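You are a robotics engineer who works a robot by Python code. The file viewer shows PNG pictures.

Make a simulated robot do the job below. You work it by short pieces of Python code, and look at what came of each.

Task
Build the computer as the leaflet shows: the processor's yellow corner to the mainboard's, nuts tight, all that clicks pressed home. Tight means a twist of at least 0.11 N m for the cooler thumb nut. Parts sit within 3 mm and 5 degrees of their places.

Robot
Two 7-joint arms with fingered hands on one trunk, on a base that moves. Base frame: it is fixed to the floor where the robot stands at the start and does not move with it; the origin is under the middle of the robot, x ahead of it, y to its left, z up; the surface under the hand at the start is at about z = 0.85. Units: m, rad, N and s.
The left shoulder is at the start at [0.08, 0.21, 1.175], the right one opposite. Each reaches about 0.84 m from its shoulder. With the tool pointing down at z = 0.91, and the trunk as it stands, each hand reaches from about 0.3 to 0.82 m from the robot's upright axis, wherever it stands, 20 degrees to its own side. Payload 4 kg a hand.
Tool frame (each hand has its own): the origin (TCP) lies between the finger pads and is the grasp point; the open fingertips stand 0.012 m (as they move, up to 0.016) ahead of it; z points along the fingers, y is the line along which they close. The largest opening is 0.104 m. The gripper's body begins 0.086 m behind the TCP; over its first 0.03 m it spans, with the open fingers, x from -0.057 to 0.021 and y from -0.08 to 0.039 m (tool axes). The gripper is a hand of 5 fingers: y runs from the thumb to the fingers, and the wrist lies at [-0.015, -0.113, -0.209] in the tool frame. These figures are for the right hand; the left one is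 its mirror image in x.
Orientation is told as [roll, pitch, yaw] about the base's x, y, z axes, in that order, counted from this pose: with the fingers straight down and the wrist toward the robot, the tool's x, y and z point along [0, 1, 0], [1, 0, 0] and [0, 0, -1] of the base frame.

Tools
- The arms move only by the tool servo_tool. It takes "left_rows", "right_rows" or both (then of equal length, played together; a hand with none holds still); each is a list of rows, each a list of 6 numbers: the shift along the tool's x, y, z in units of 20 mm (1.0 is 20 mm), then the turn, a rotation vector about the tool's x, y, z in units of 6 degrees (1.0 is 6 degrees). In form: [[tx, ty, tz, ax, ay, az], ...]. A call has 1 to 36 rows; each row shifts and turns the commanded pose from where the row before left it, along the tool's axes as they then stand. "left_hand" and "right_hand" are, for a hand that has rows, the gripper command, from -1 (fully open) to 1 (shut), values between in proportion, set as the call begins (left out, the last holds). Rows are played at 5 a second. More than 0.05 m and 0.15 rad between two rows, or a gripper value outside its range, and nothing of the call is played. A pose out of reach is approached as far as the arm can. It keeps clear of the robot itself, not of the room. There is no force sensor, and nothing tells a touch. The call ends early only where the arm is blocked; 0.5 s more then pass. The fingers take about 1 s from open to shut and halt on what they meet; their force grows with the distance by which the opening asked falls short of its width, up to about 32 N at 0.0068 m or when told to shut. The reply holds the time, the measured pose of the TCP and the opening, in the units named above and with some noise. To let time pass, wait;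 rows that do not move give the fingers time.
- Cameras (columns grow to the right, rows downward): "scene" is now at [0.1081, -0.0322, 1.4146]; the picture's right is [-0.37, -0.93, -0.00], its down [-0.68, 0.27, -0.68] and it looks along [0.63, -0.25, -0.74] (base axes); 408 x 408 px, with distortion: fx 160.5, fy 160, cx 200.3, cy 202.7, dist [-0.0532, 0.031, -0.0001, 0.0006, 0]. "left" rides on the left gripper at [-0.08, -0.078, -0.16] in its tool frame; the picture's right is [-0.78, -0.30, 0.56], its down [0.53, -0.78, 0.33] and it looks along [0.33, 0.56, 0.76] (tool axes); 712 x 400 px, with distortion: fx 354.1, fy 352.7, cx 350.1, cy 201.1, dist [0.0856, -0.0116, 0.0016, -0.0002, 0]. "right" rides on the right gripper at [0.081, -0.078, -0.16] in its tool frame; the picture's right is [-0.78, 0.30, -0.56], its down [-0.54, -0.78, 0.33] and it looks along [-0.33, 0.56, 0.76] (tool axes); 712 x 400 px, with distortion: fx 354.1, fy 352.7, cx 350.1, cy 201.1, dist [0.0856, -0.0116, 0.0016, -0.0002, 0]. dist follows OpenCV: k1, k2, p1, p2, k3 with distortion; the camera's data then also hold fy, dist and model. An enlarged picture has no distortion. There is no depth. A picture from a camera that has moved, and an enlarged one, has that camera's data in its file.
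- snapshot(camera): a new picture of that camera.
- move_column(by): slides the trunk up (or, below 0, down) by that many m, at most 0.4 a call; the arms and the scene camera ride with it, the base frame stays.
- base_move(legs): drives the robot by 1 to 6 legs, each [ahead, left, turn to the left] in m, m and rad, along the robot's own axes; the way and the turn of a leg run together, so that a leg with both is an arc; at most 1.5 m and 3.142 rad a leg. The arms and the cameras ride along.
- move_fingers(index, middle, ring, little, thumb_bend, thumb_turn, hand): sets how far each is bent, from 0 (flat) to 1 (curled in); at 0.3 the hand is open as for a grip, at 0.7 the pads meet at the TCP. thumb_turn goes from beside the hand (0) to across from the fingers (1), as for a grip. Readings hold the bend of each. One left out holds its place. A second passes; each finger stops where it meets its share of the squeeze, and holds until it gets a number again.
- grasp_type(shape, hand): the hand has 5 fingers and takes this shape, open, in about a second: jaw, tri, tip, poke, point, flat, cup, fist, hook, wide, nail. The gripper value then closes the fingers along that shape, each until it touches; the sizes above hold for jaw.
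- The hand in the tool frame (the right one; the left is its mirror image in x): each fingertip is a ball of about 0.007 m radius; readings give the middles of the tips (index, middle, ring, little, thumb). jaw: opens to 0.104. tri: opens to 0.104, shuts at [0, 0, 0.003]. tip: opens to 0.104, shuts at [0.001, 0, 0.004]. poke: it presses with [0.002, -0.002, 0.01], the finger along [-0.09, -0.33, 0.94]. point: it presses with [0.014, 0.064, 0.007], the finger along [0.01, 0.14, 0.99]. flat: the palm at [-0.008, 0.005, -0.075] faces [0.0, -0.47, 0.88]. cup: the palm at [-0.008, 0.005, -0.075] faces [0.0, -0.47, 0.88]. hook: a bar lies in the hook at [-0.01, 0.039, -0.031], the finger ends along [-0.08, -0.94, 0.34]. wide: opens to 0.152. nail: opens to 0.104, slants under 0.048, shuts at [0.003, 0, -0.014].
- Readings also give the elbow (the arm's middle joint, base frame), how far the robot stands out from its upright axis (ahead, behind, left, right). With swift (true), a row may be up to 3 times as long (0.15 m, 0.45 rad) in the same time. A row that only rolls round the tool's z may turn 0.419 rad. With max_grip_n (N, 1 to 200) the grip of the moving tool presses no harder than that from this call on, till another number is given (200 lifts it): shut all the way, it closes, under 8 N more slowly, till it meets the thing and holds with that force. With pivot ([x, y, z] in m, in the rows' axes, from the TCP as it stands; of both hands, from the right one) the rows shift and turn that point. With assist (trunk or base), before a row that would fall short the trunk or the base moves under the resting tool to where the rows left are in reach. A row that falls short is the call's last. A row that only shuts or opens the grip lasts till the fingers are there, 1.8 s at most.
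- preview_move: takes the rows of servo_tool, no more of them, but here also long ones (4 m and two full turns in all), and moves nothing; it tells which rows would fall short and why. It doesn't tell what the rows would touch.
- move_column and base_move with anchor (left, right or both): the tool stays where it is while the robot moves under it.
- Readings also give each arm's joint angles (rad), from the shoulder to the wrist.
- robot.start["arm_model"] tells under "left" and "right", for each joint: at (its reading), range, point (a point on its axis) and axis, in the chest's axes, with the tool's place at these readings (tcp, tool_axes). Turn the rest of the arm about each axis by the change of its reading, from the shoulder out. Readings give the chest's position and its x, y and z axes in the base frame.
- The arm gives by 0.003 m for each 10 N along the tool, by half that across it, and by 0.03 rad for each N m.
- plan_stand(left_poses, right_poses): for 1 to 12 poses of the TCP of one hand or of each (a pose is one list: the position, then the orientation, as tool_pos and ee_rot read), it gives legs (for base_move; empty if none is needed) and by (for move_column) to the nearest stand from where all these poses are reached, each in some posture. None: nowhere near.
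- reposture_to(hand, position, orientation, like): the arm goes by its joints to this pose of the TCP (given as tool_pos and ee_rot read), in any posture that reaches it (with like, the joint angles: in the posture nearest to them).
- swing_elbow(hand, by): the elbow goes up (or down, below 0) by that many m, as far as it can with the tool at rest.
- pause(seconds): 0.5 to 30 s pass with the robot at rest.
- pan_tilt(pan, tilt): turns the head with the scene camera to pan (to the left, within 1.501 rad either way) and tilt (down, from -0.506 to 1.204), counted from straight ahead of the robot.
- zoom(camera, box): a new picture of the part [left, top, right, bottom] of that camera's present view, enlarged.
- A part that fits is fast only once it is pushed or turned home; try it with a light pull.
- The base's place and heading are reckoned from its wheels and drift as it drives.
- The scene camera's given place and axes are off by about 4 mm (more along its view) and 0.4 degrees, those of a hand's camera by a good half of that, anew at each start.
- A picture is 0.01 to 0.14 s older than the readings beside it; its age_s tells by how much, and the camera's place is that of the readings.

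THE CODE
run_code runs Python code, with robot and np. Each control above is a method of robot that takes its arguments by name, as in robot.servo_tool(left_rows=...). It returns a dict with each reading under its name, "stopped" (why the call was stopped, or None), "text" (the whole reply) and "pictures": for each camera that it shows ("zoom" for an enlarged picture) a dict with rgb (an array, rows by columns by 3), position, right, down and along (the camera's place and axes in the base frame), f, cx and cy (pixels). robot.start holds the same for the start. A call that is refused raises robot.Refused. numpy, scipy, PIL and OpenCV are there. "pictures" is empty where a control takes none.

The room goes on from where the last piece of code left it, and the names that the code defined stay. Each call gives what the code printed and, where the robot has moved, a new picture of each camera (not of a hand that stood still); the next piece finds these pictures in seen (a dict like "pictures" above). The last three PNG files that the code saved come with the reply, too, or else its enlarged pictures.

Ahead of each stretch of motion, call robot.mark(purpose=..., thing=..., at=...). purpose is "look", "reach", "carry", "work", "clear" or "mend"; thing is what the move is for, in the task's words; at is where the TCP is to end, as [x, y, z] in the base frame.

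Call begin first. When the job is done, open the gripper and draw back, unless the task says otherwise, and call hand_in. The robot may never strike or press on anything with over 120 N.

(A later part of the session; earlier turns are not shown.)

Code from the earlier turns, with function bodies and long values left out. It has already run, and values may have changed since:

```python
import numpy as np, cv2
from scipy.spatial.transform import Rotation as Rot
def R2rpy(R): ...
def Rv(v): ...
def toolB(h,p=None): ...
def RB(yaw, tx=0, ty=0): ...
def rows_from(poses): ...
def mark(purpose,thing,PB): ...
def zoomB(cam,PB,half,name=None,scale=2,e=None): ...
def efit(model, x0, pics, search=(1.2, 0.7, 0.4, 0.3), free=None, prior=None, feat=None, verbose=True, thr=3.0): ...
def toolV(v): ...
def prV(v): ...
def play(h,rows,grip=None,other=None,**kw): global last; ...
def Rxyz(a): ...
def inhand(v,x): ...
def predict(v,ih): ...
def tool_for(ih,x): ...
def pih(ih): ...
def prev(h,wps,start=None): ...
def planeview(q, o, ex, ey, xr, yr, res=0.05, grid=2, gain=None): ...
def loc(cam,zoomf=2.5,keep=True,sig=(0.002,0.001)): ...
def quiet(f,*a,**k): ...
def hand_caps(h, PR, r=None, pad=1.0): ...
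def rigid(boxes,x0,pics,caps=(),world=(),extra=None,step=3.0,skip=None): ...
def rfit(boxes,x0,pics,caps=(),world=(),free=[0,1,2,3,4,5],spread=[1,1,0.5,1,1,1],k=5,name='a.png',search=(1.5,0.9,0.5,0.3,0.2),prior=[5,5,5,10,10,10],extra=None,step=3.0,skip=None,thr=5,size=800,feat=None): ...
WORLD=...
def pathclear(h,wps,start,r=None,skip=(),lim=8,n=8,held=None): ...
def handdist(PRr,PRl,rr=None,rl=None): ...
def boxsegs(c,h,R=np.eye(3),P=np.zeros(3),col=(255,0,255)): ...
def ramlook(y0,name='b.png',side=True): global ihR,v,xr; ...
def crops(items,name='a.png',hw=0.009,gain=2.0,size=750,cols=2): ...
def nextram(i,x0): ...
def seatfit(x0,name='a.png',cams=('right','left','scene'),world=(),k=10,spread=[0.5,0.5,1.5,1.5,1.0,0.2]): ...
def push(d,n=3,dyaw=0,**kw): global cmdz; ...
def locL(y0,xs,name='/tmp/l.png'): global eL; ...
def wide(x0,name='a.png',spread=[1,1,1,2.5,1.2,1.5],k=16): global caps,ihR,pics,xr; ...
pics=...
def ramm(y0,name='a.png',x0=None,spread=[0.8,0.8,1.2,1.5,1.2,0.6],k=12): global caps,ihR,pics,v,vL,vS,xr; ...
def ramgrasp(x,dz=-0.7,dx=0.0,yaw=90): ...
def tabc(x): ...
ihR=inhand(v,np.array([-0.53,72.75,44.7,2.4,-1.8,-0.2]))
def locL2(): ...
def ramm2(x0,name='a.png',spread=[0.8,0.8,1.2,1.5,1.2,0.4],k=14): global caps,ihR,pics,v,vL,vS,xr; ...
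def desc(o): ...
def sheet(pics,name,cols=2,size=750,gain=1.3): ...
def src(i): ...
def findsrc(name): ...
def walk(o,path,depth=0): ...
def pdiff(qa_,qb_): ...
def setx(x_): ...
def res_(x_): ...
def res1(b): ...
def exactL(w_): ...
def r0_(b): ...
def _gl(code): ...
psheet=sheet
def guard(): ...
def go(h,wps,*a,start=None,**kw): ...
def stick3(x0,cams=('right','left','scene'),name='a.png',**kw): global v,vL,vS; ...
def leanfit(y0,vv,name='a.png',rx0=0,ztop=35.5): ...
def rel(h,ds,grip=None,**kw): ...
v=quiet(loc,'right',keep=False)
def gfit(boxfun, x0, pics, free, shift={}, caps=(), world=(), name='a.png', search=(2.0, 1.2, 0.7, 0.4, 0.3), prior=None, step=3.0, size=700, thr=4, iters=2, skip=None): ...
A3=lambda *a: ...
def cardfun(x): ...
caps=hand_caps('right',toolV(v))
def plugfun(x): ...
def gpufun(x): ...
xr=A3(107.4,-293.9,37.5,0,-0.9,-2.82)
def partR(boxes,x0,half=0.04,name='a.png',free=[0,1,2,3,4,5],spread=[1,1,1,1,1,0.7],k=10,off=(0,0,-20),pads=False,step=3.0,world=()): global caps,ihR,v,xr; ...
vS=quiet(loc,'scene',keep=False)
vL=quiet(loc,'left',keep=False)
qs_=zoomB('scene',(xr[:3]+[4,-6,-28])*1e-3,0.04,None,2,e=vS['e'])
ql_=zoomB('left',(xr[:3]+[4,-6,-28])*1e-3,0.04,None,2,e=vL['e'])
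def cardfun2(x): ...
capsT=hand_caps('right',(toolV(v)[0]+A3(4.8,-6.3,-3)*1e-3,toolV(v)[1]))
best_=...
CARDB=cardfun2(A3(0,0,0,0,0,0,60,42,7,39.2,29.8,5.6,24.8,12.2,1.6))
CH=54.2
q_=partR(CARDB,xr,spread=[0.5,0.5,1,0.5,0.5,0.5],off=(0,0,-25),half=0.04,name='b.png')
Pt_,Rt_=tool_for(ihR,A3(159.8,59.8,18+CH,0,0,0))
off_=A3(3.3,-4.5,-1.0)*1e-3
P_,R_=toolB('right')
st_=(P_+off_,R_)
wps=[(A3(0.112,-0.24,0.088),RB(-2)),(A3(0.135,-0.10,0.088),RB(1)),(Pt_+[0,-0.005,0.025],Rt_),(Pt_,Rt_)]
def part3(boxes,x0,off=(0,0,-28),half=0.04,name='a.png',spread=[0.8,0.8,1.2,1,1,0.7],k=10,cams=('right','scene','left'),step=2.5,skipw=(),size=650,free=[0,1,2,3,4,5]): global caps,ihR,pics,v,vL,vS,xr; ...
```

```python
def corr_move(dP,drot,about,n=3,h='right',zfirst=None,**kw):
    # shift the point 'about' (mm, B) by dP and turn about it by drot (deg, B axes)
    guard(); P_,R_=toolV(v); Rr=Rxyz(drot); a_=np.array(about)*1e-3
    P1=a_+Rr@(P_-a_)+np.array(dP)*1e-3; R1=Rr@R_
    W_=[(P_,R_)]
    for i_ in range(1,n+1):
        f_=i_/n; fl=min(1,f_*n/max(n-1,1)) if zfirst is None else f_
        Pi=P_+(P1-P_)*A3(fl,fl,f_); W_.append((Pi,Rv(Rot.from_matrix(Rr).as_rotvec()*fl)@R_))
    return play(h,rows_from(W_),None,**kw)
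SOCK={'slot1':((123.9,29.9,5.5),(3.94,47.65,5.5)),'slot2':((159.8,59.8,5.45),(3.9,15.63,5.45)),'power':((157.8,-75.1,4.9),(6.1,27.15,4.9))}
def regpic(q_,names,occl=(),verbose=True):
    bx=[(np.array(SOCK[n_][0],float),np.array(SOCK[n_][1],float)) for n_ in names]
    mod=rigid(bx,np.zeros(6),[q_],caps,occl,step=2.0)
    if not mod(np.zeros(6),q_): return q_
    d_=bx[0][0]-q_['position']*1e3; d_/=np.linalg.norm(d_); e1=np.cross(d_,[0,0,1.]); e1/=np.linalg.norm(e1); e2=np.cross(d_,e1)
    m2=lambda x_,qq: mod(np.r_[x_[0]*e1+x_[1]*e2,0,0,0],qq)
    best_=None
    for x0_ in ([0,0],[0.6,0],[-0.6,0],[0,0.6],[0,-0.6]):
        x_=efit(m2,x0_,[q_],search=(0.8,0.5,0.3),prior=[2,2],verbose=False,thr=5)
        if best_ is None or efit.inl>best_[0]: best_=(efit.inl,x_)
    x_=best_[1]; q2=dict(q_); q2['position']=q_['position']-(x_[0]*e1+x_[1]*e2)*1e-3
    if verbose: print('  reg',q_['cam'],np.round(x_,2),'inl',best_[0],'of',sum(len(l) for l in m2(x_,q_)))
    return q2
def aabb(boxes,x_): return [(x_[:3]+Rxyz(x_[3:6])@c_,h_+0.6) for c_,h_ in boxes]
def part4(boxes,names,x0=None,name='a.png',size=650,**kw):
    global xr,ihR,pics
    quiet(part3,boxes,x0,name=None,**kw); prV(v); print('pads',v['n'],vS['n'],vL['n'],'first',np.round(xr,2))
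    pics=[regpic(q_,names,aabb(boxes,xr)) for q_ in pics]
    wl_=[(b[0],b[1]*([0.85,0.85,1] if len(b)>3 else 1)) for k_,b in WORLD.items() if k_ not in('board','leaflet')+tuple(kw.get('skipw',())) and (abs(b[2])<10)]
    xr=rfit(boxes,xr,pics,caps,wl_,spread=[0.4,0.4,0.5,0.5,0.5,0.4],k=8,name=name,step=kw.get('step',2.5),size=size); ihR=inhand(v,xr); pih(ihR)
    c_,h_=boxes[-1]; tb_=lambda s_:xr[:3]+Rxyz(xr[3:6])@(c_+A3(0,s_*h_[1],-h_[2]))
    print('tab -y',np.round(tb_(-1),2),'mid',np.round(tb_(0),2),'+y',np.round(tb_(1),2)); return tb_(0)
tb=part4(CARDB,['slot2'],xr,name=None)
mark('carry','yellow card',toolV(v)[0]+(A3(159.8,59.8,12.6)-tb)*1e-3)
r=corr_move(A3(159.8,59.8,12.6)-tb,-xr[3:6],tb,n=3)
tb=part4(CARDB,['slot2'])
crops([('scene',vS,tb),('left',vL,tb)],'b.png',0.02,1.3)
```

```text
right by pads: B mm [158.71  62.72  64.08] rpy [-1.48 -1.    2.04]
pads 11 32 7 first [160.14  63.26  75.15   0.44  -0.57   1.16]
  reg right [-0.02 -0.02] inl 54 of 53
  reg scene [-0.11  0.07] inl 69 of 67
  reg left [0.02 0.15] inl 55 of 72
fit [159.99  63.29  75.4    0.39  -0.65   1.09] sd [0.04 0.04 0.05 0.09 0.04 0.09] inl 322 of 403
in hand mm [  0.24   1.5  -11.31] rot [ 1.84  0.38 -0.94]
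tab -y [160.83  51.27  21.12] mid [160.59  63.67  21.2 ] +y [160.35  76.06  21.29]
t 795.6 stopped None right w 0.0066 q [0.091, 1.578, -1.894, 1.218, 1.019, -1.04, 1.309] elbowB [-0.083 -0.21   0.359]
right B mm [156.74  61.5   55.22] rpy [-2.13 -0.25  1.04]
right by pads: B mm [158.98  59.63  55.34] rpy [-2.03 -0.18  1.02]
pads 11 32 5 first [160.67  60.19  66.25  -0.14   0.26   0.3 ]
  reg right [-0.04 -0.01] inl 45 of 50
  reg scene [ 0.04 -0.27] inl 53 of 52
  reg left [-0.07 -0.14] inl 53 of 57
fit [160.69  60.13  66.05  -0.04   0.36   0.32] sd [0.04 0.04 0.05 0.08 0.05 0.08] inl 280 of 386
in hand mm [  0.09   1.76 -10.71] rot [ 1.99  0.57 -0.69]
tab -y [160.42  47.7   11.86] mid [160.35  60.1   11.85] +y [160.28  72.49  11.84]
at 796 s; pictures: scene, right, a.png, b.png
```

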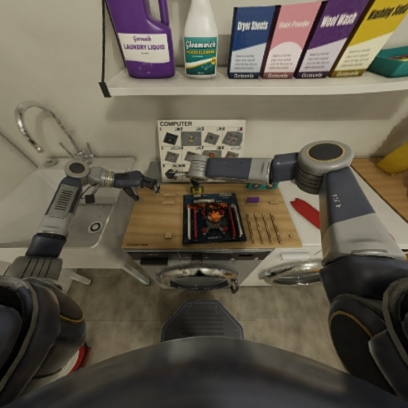

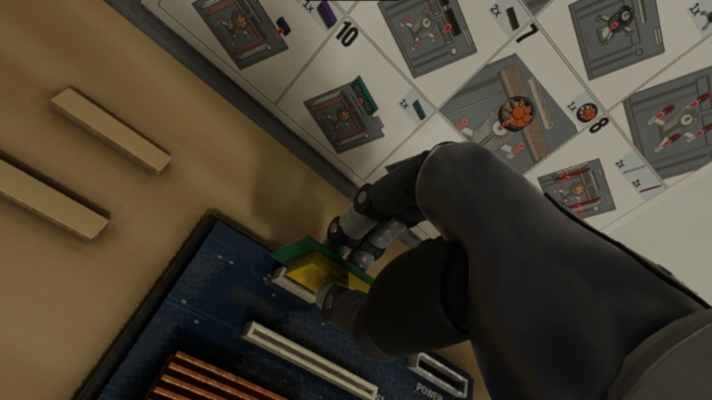

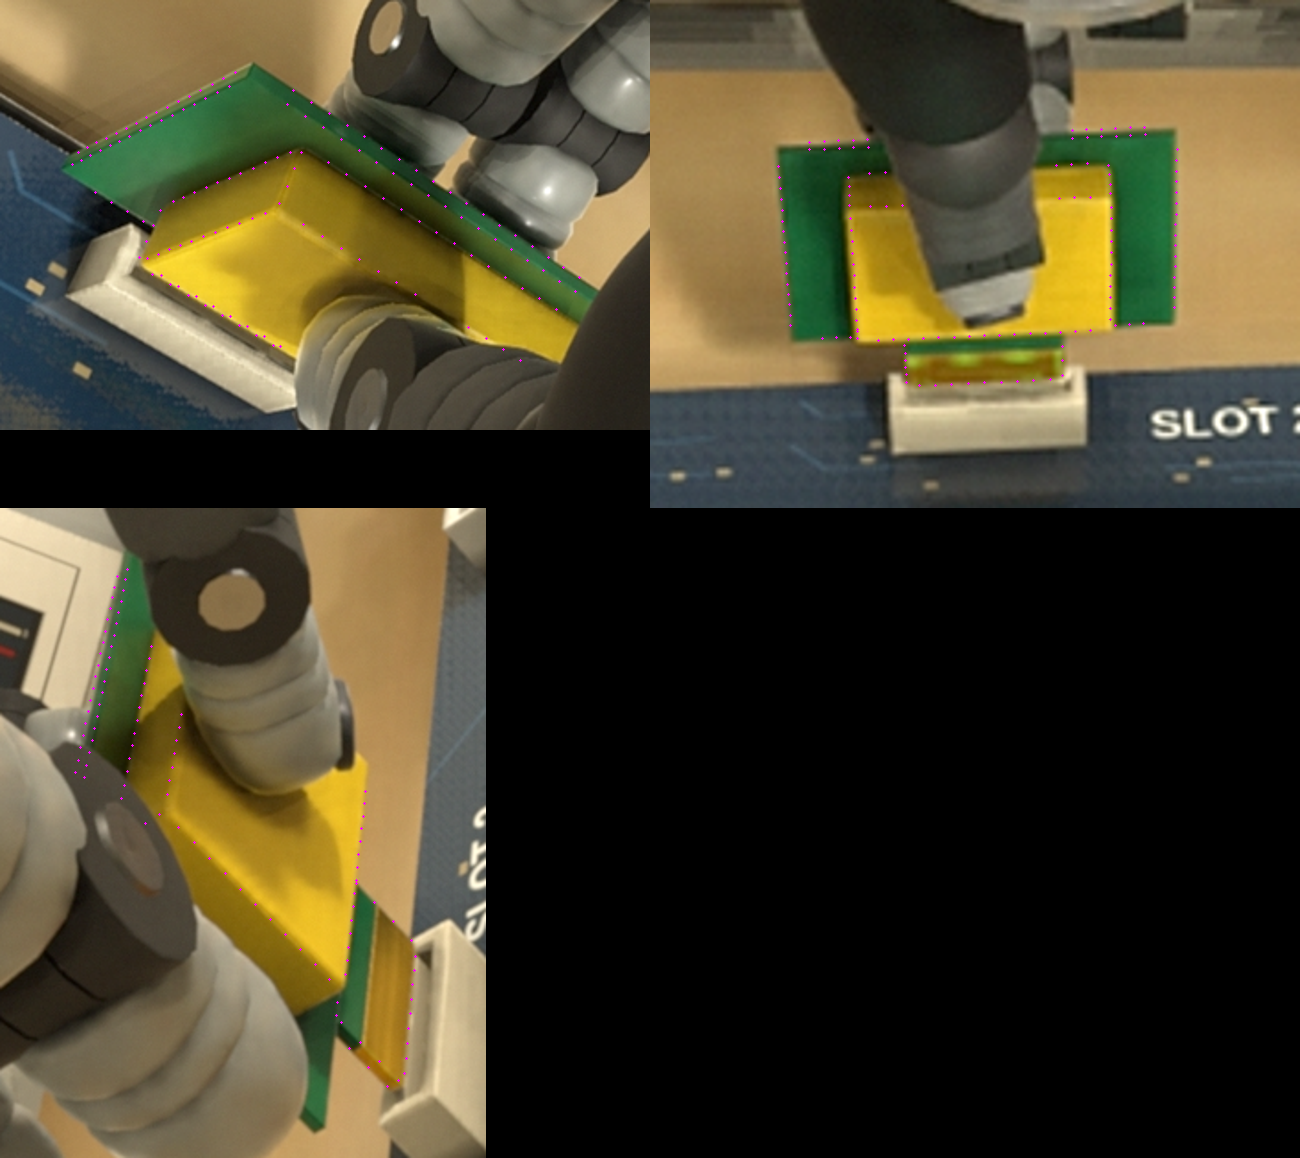

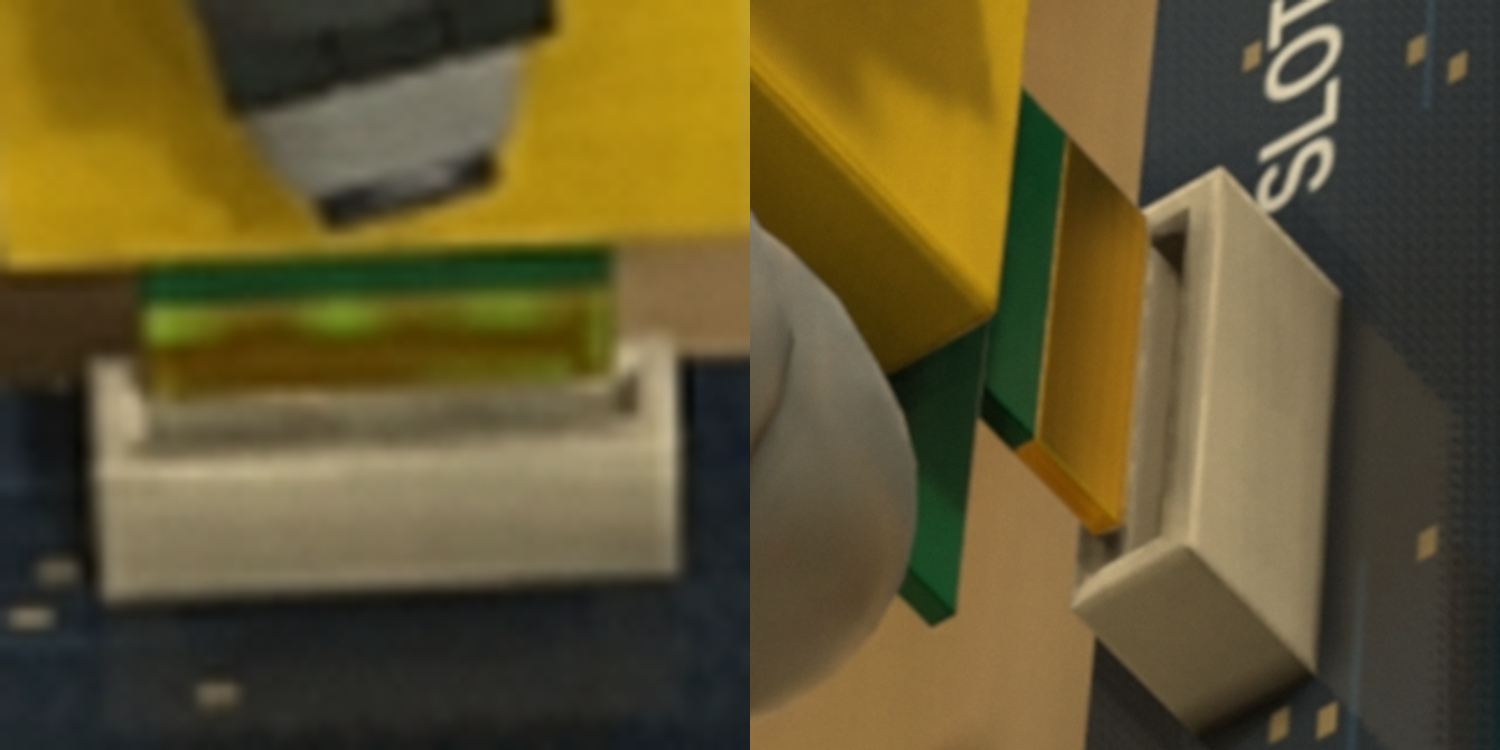

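```python
cmdz=toolV(v)[0][2]*1e3
def dn(ds,grip=None,**kw):
    global cmdz
    cmdz+=sum(d_[2] for d_ in ds); return rel('right',ds,grip,**kw)
def defl(): print('cmd z %.2f defl %.2f'%(cmdz,toolV(v)[0][2]*1e3-cmdz))
mark('work','yellow card',toolV(v)[0]+[0,0,-0.009])
r=dn([(-0.6,-0.35,-0.6),(0,0,-1.7),(0,0,-2.2)])
tb=part4(CARDB,['slot2']); defl()
crops([('scene',vS,A3(160,60,13)),('left',vL,A3(160,60,13))],'b.png',0.02,1.3)
```

```text
t 796.4 stopped None right w 0.0066 q [0.091, 1.569, -1.897, 1.218, 1.009, -1.035, 1.314] elbowB [-0.082 -0.209  0.355]
right B mm [157.75  61.12  51.81] rpy [-2.02 -0.28  0.94]
right by pads: B mm [158.64  58.78  51.4 ] rpy [-2.04 -0.2   1.  ]
pads 11 33 6 first [160.17  59.23  62.53   0.42   0.35  -0.03]
  reg right [-0.06 -0.04] inl 40 of 45
  reg scene [ 0.01 -0.3 ] inl 49 of 52
  reg left [-0.06 -0.12] inl 56 of 57
fit [160.26  59.16  62.27   0.52   0.45   0.11] sd [0.04 0.03 0.05 0.08 0.06 0.08] inl 273 of 366
in hand mm [ -0.04   1.67 -10.87] rot [ 2.55  0.68 -0.87]
tab -y [159.86  47.24   7.96] mid [159.84  59.64   8.07] +y [159.82  72.04   8.19]
cmd z 50.84 defl 0.56
at 796 s; pictures: scene, right, a.png, b.png
```

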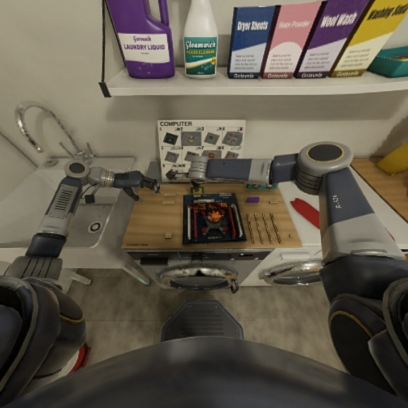

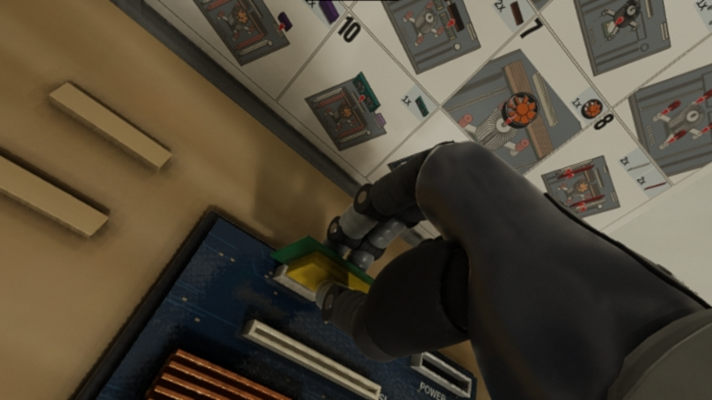

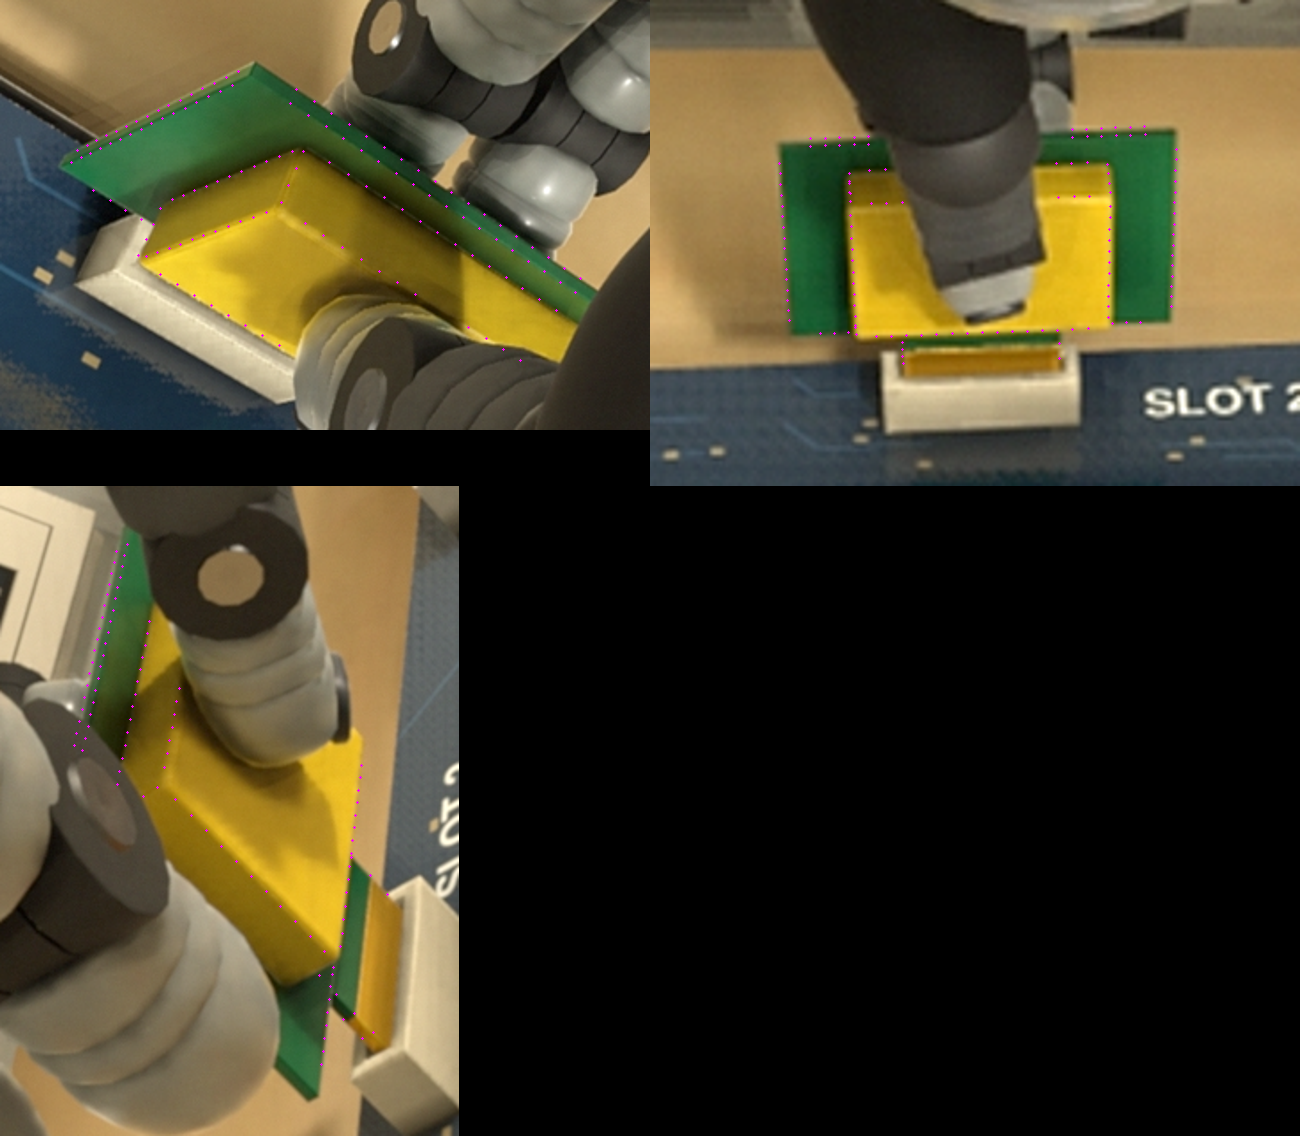

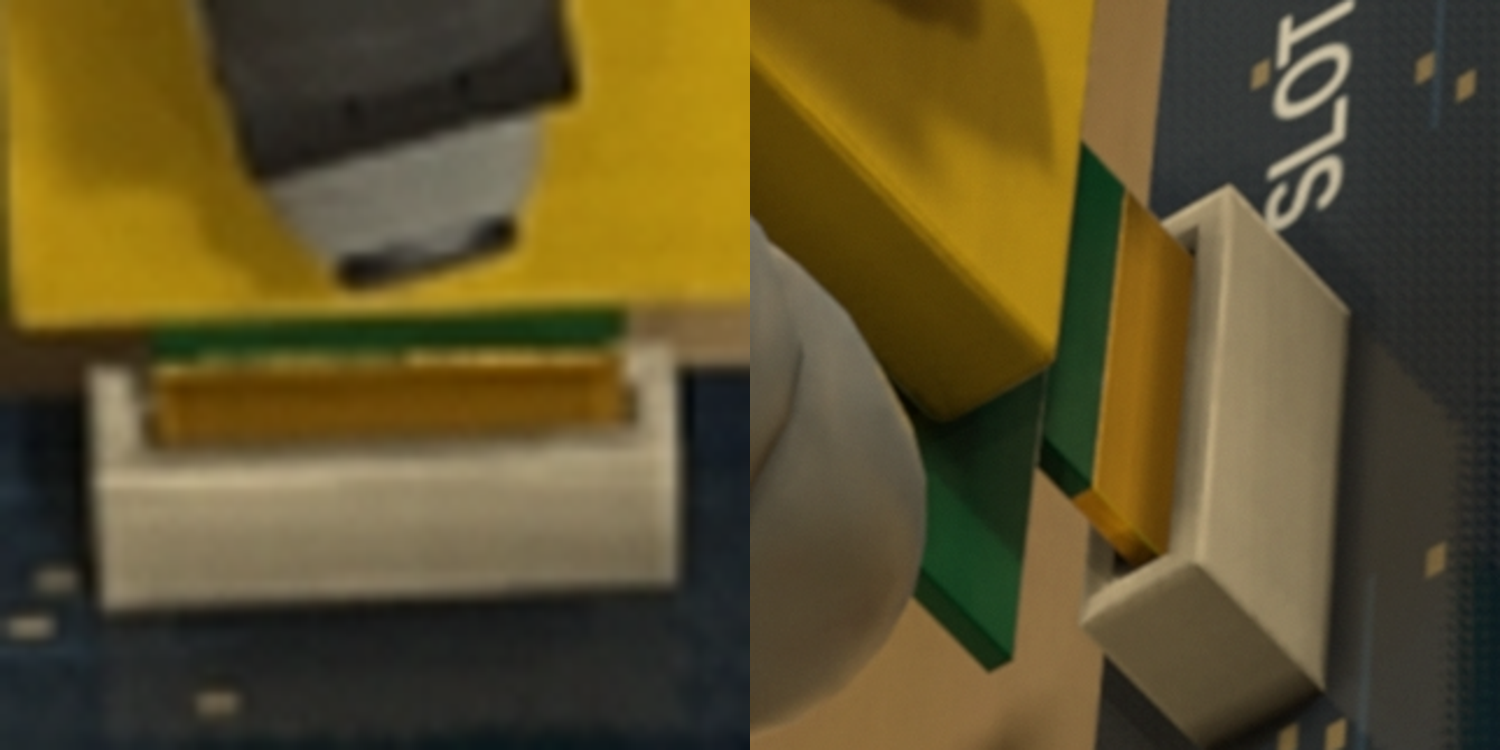

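```python
r=dn([(0,0.2,-1),(0,0.2,-2),(0,0,-2.5),(0,0,-2.75),(0,0,-2.75)],grip=1,max_grip_n=28)
tb=part4(CARDB,['slot2'],spread=[0.8,0.8,2,1.5,1.5,0.7]); defl()
crops([('scene',vS,A3(160,60,13)),('left',vL,A3(160,60,13))],'b.png',0.02,1.3)
```

```text
t 797.8 stopped None right w 0.0033 q [0.089, 1.55, -1.902, 1.211, 0.988, -1.026, 1.328] elbowB [-0.084 -0.207  0.352]
right B mm [157.76  61.83  44.86] rpy [-2.03 -0.53  0.91]
right by pads: B mm [158.65  58.6   43.5 ] rpy [-2.03 -0.55  0.85]
pads 10 33 6 first [159.76  59.83  55.03   0.32   0.16   1.13]
  reg right [-0.09 -0.03] inl 21 of 20
  reg scene [-0.04 -0.39] inl 35 of 42
  reg left [-0.04 -0.14] inl 49 of 49
fit [159.56  59.91  55.04   0.07   0.3    0.6 ] sd [0.06 0.04 0.07 0.09 0.06 0.12] inl 285 of 361
in hand mm [  0.89   1.04 -11.56] rot [ 2.1   0.86 -0.22]
tab -y [159.4   47.57   0.82] mid [159.27  59.97   0.84] +y [159.14  72.37   0.85]
cmd z 39.84 defl 3.66
at 798 s; pictures: scene, right, a.png, b.png
```

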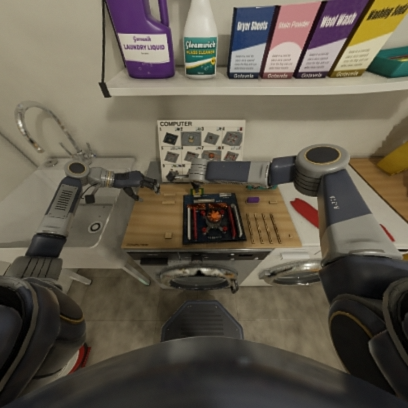

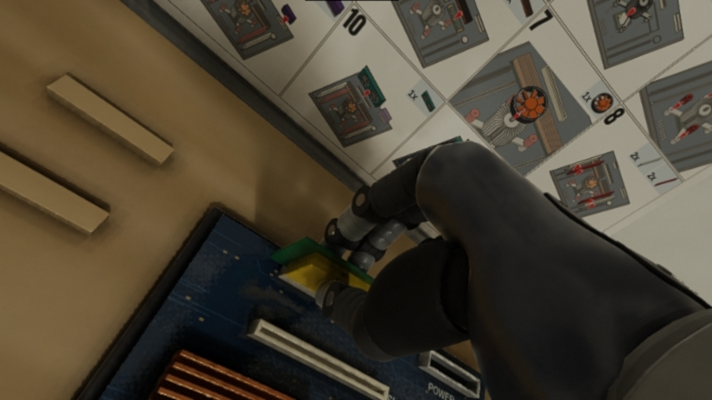

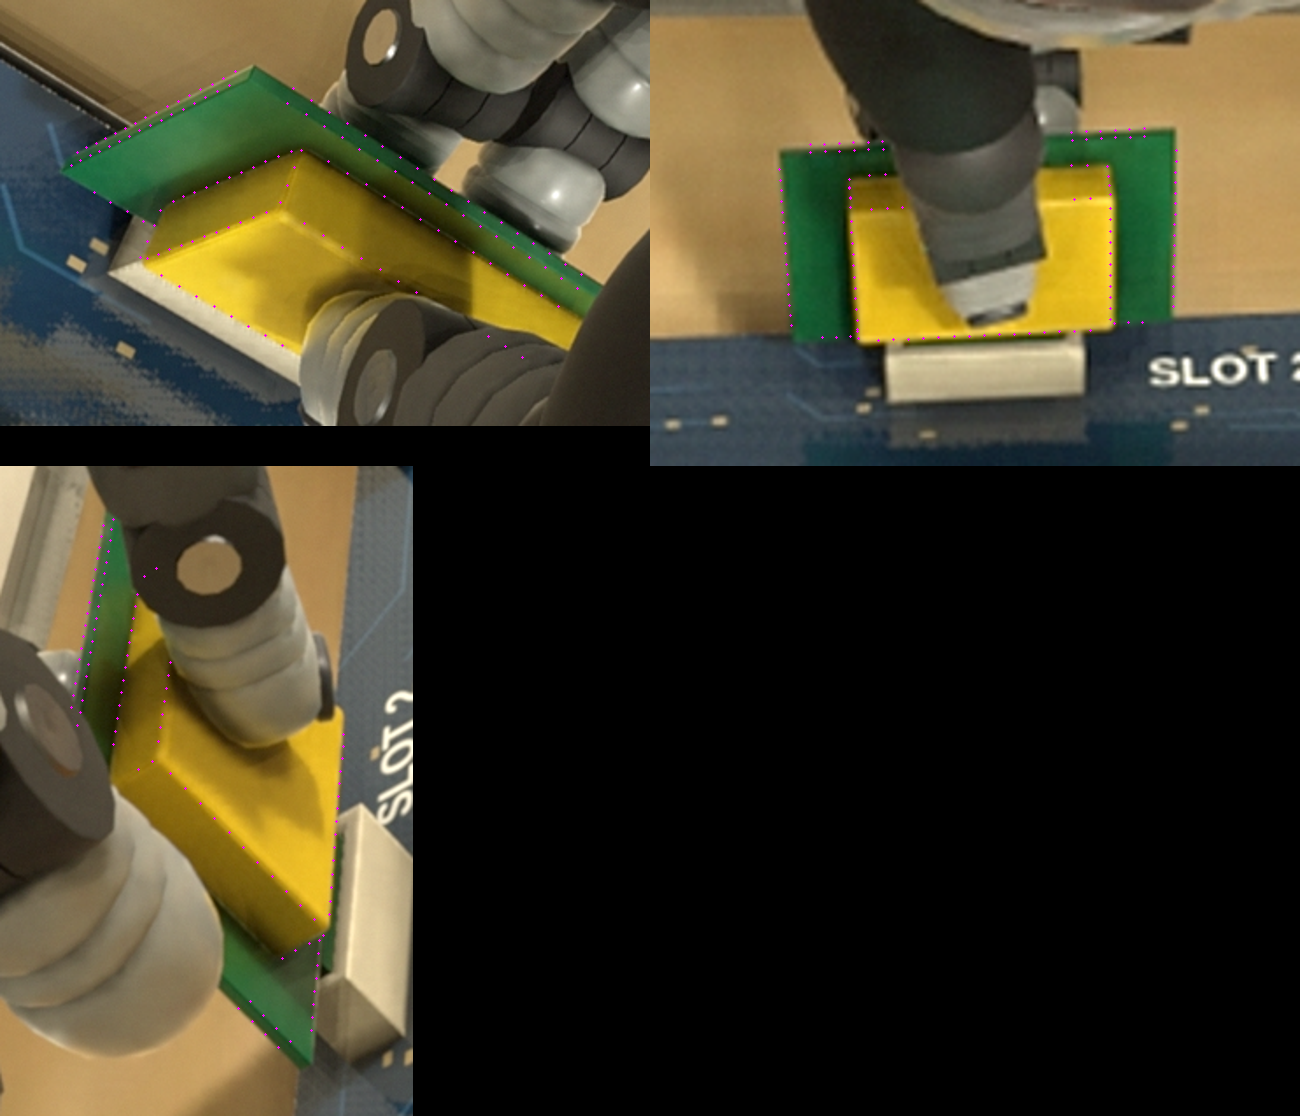

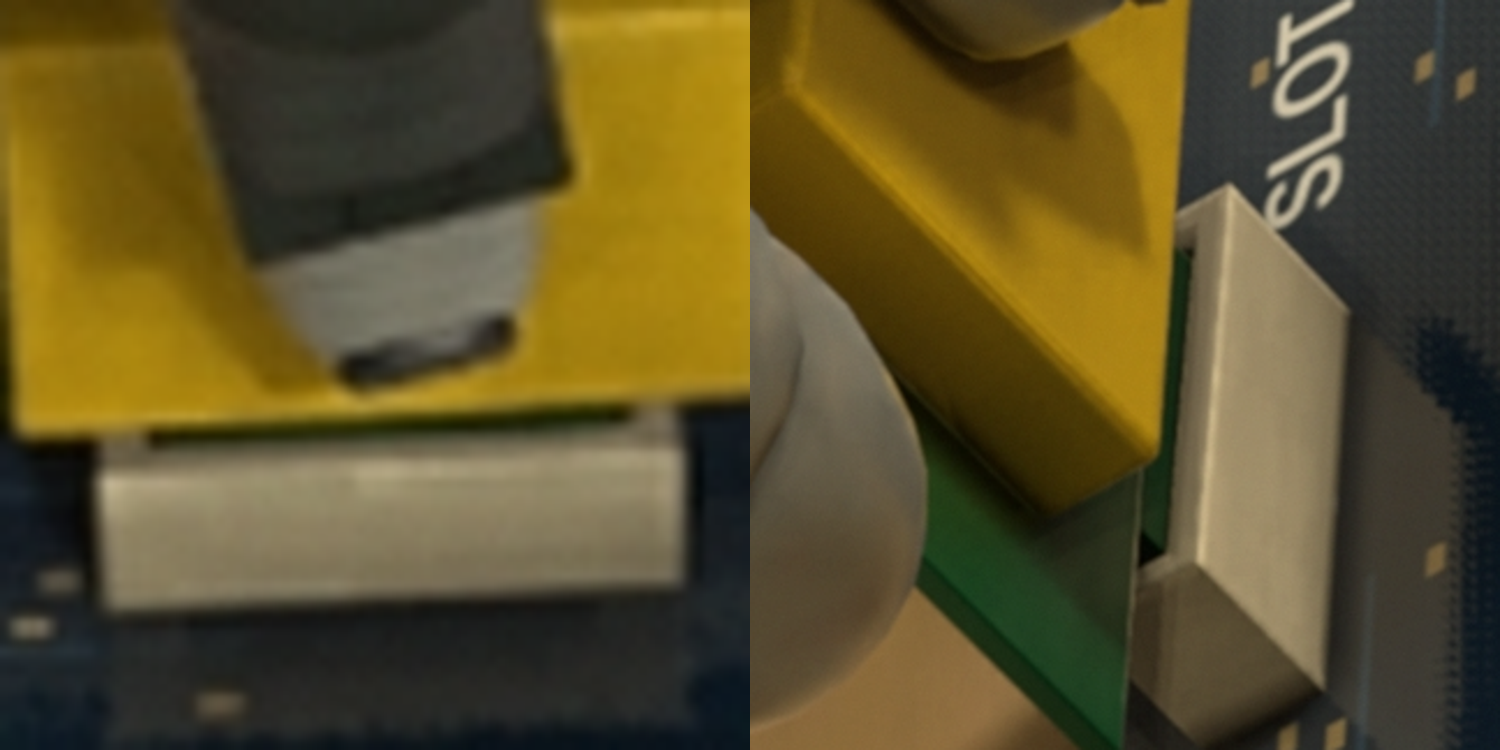

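```python
r=dn([(0,0,-2.5),(0,0,-2.5)])
tb=part4(CARDB,['slot2'],xr,spread=[0.5,0.5,1,1,1,0.7]); defl()
crops([('scene',vS,A3(160,60,13)),('left',vL,A3(160,60,13))],'b.png',0.02,1.3)
```

```text
t 798.6 stopped None right w 0.0038 q [0.086, 1.56, -1.918, 1.206, 0.998, -1.014, 1.332] elbowB [-0.087 -0.204  0.352]
right B mm [157.02  61.83  43.24] rpy [-1.93 -0.7   0.96]
right by pads: B mm [158.78  58.87  42.93] rpy [-1.92 -0.73  0.95]
pads 9 31 7 first [159.72  59.83  55.04   0.29   0.27   1.07]
  reg right [-0.08 -0.01] inl 22 of 20
  reg scene [-0.06 -0.43] inl 39 of 42
  reg left [-0.   -0.14] inl 48 of 49
fit [159.62  59.81  54.91   0.27   0.37   0.69] sd [0.06 0.05 0.06 0.11 0.06 0.12] inl 317 of 385
in hand mm [  0.52   1.01 -11.99] rot [ 2.19  1.11 -0.22]
tab -y [159.41  47.66   0.65] mid [159.26  60.06   0.71] +y [159.11  72.46   0.77]
cmd z 34.84 defl 8.09
at 799 s; pictures: scene, a.png, b.png
```

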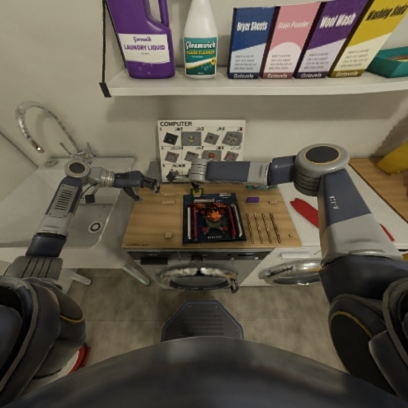

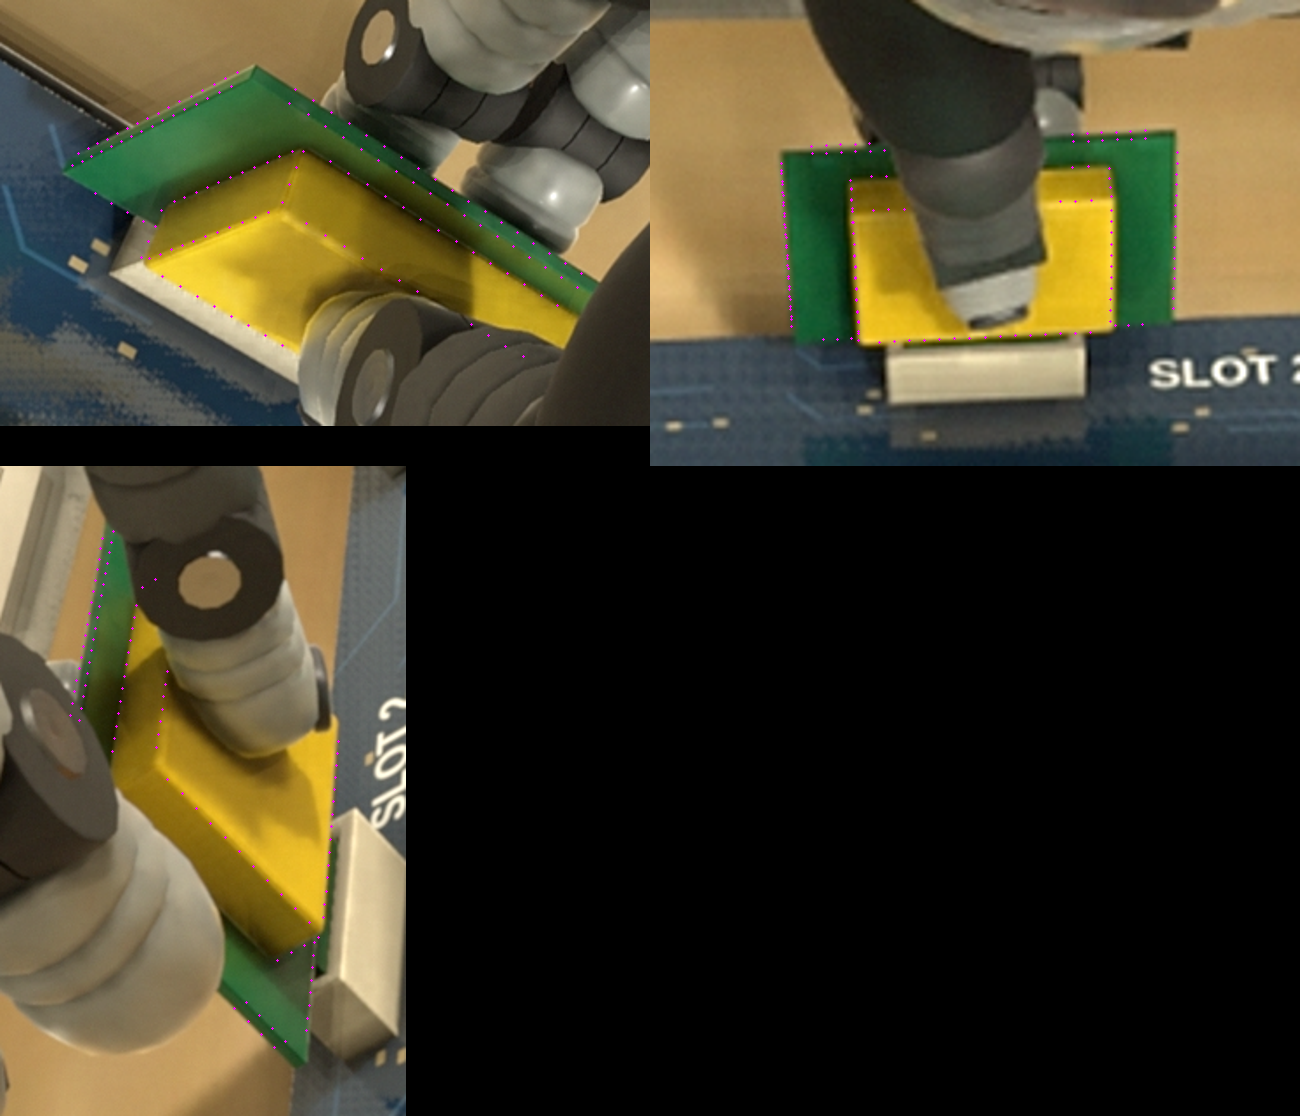

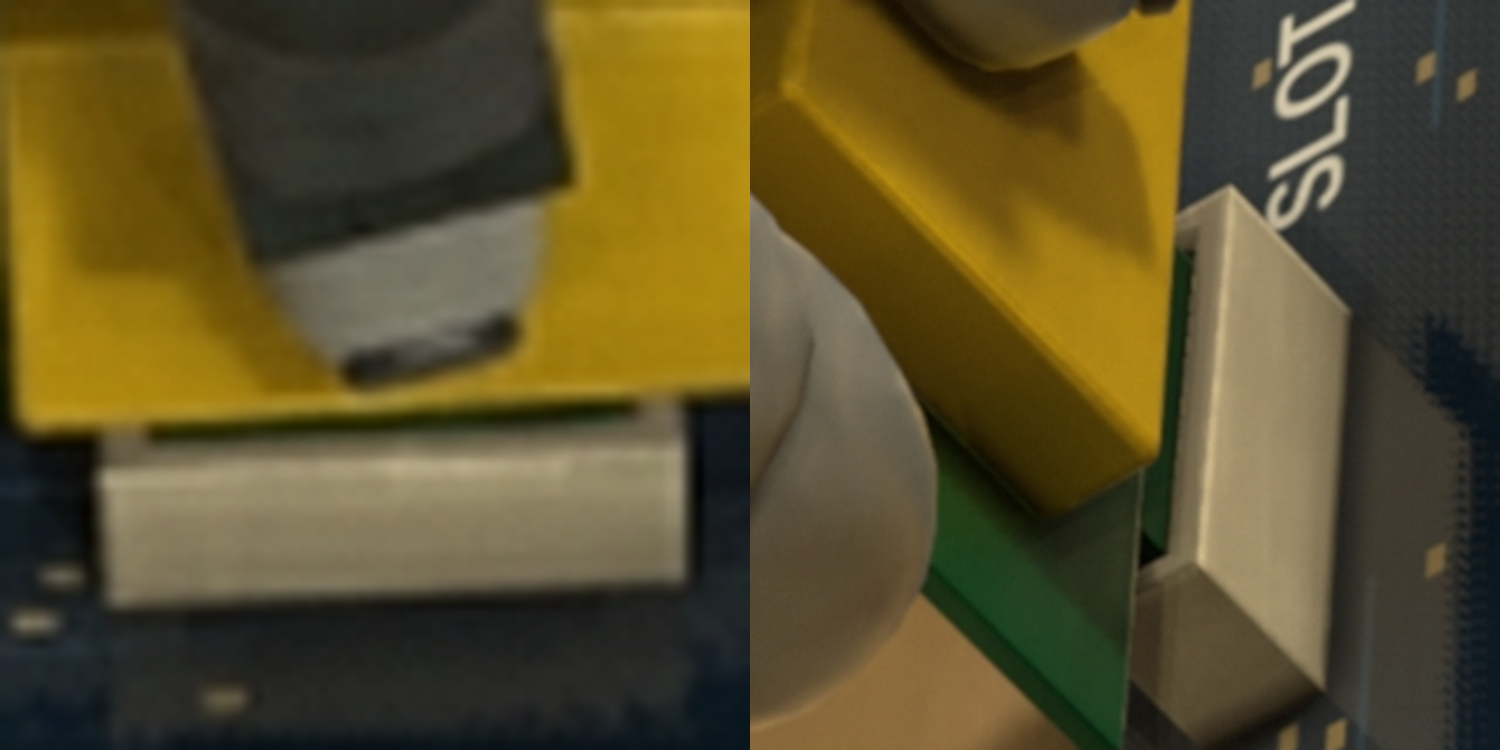

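```python
qa_=zoomB('left',[0.16,0.06,0.013],0.02,None,2,e=vL['e'])
r=dn([(0,0,-2),(0,0,-2)])
tb=part4(CARDB,['slot2'],xr,spread=[0.5,0.5,1,1,1,0.7],name=None); defl()
qb_=zoomB('left',[0.16,0.06,0.013],0.02,None,2,e=vL['e'])
sheet([planeview(regpic(q_,['slot2'],aabb(CARDB,xr)),A3(159.0,0,0),A3(0,-1,0),A3(0,0,1),(-92,-40),(2,22),res=0.04) for q_ in (qa_,qb_)],'a.png',cols=1)
```

```text
t 799.2 stopped None right w 0.004 q [0.08, 1.555, -1.918, 1.197, 0.997, -1.012, 1.33] elbowB [-0.082 -0.207  0.351]
right B mm [157.37  61.57  42.59] rpy [-1.95 -0.7   0.88]
right by pads: B mm [159.05  59.13  42.62] rpy [-1.94 -0.77  0.88]
pads 9 34 10 first [159.86  59.78  54.94   0.49   0.36   1.17]
  reg right [-0.07 -0.02] inl 21 of 20
  reg scene [-0.11 -0.35] inl 35 of 42
  reg left [ 0.   -0.14] inl 49 of 49
fit [159.91  59.67  54.69   0.46   0.41   1.04] sd [0.06 0.05 0.07 0.12 0.06 0.14] inl 276 of 351
in hand mm [  0.11   1.03 -12.07] rot [2.4  1.17 0.2 ]
tab -y [159.74  47.69   0.39] mid [159.52  60.09   0.49] +y [159.29  72.49   0.59]
cmd z 30.84 defl 11.78
  reg left [0.   0.01] inl 46 of 48
  reg left [-0.01 -0.02] inl 44 of 48
at 799 s; pictures: scene, a.png
```

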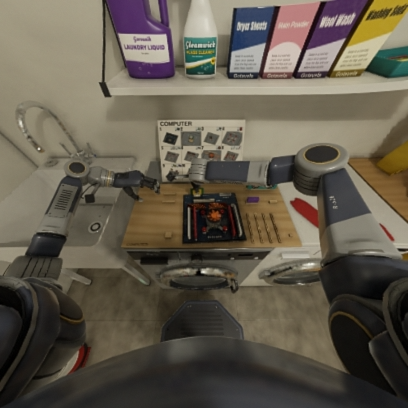

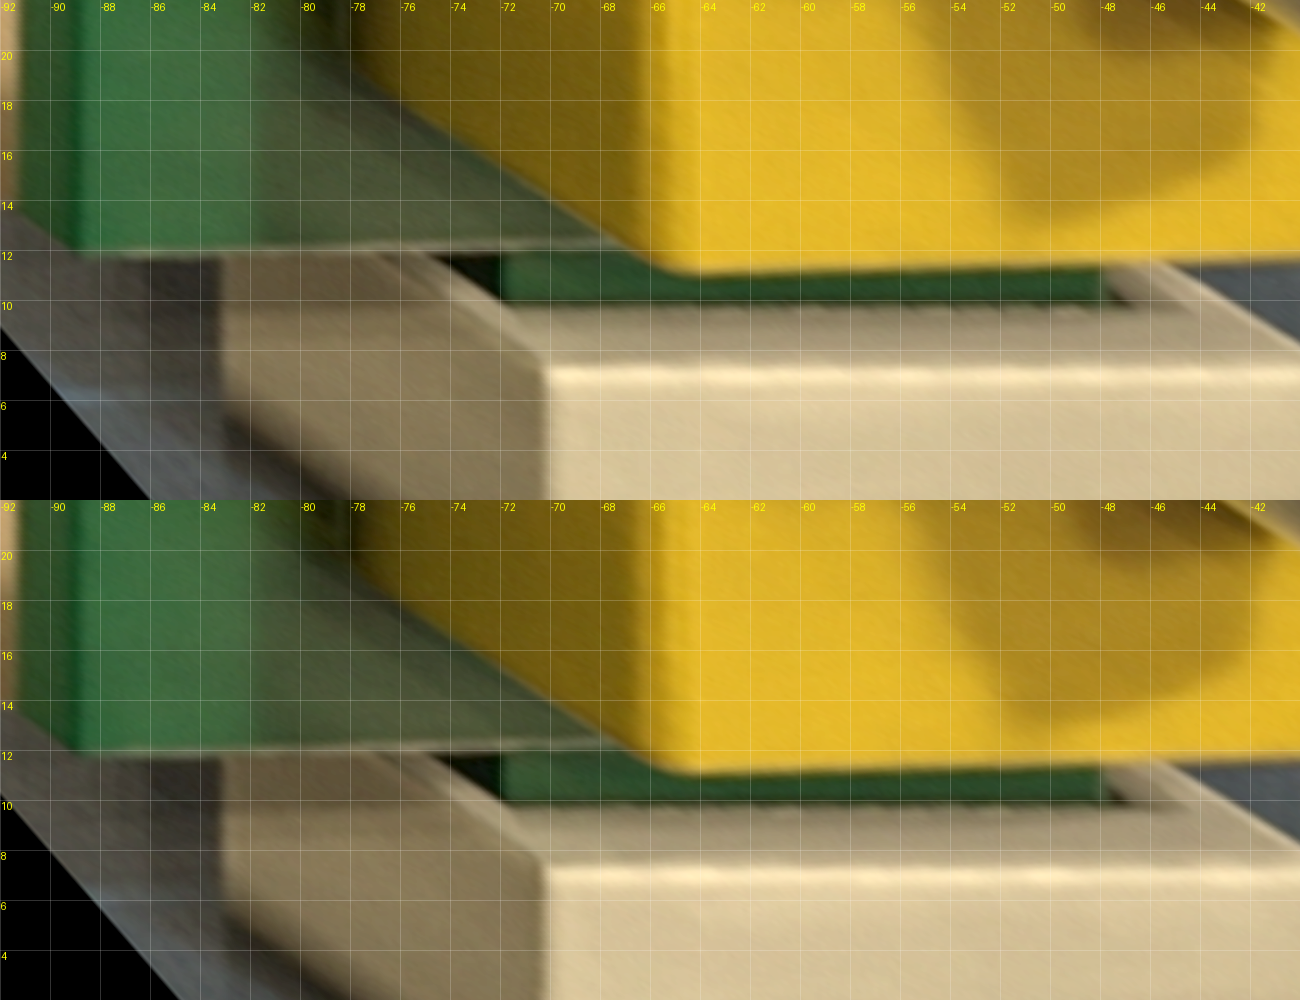

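```python
r=dn([(0,0,4.5),(0,0,4.5),(0,0,3),(0,0,2.4)])
tb=part4(CARDB,['slot2'],xr,spread=[0.5,0.5,1,1,1,0.7],name=None); defl()
qc_=zoomB('left',[0.16,0.06,0.013],0.02,None,2,e=vL['e'])
sheet([planeview(regpic(q_,['slot2'],aabb(CARDB,xr)),A3(159.0,0,0),A3(0,-1,0),A3(0,0,1),(-92,-40),(2,22),res=0.04) for q_ in (qb_,qc_)],'a.png',cols=1)
```

```text
t 800.2 stopped None right w 0.0027 q [0.089, 1.562, -1.909, 1.215, 1.004, -1.026, 1.325] elbowB [-0.085 -0.208  0.353]
right B mm [155.5   62.28  44.58] rpy [-2.06 -0.22  1.01]
right by pads: B mm [158.53  59.17  43.76] rpy [-2.06 -0.33  1.03]
pads 9 31 8 first [159.91  59.69  54.86   0.64   0.35   1.35]
  reg right [-0.05 -0.02] inl 22 of 21
  reg scene [-0.1  -0.36] inl 36 of 42
  reg left [ 0.06 -0.22] inl 47 of 49
fit [159.88  59.83  54.69   0.23   0.45   0.87] sd [0.06 0.04 0.07 0.11 0.06 0.12] inl 282 of 356
in hand mm [  0.25   1.42 -10.94] rot [ 2.28  0.79 -0.13]
tab -y [159.63  47.64   0.44] mid [159.44  60.04   0.49] +y [159.25  72.44   0.54]
cmd z 45.24 defl -1.48
  reg left [-0.01 -0.02] inl 44 of 48
  reg left [ 0.05 -0.01] inl 47 of 48
at 800 s; pictures: scene, a.png
```

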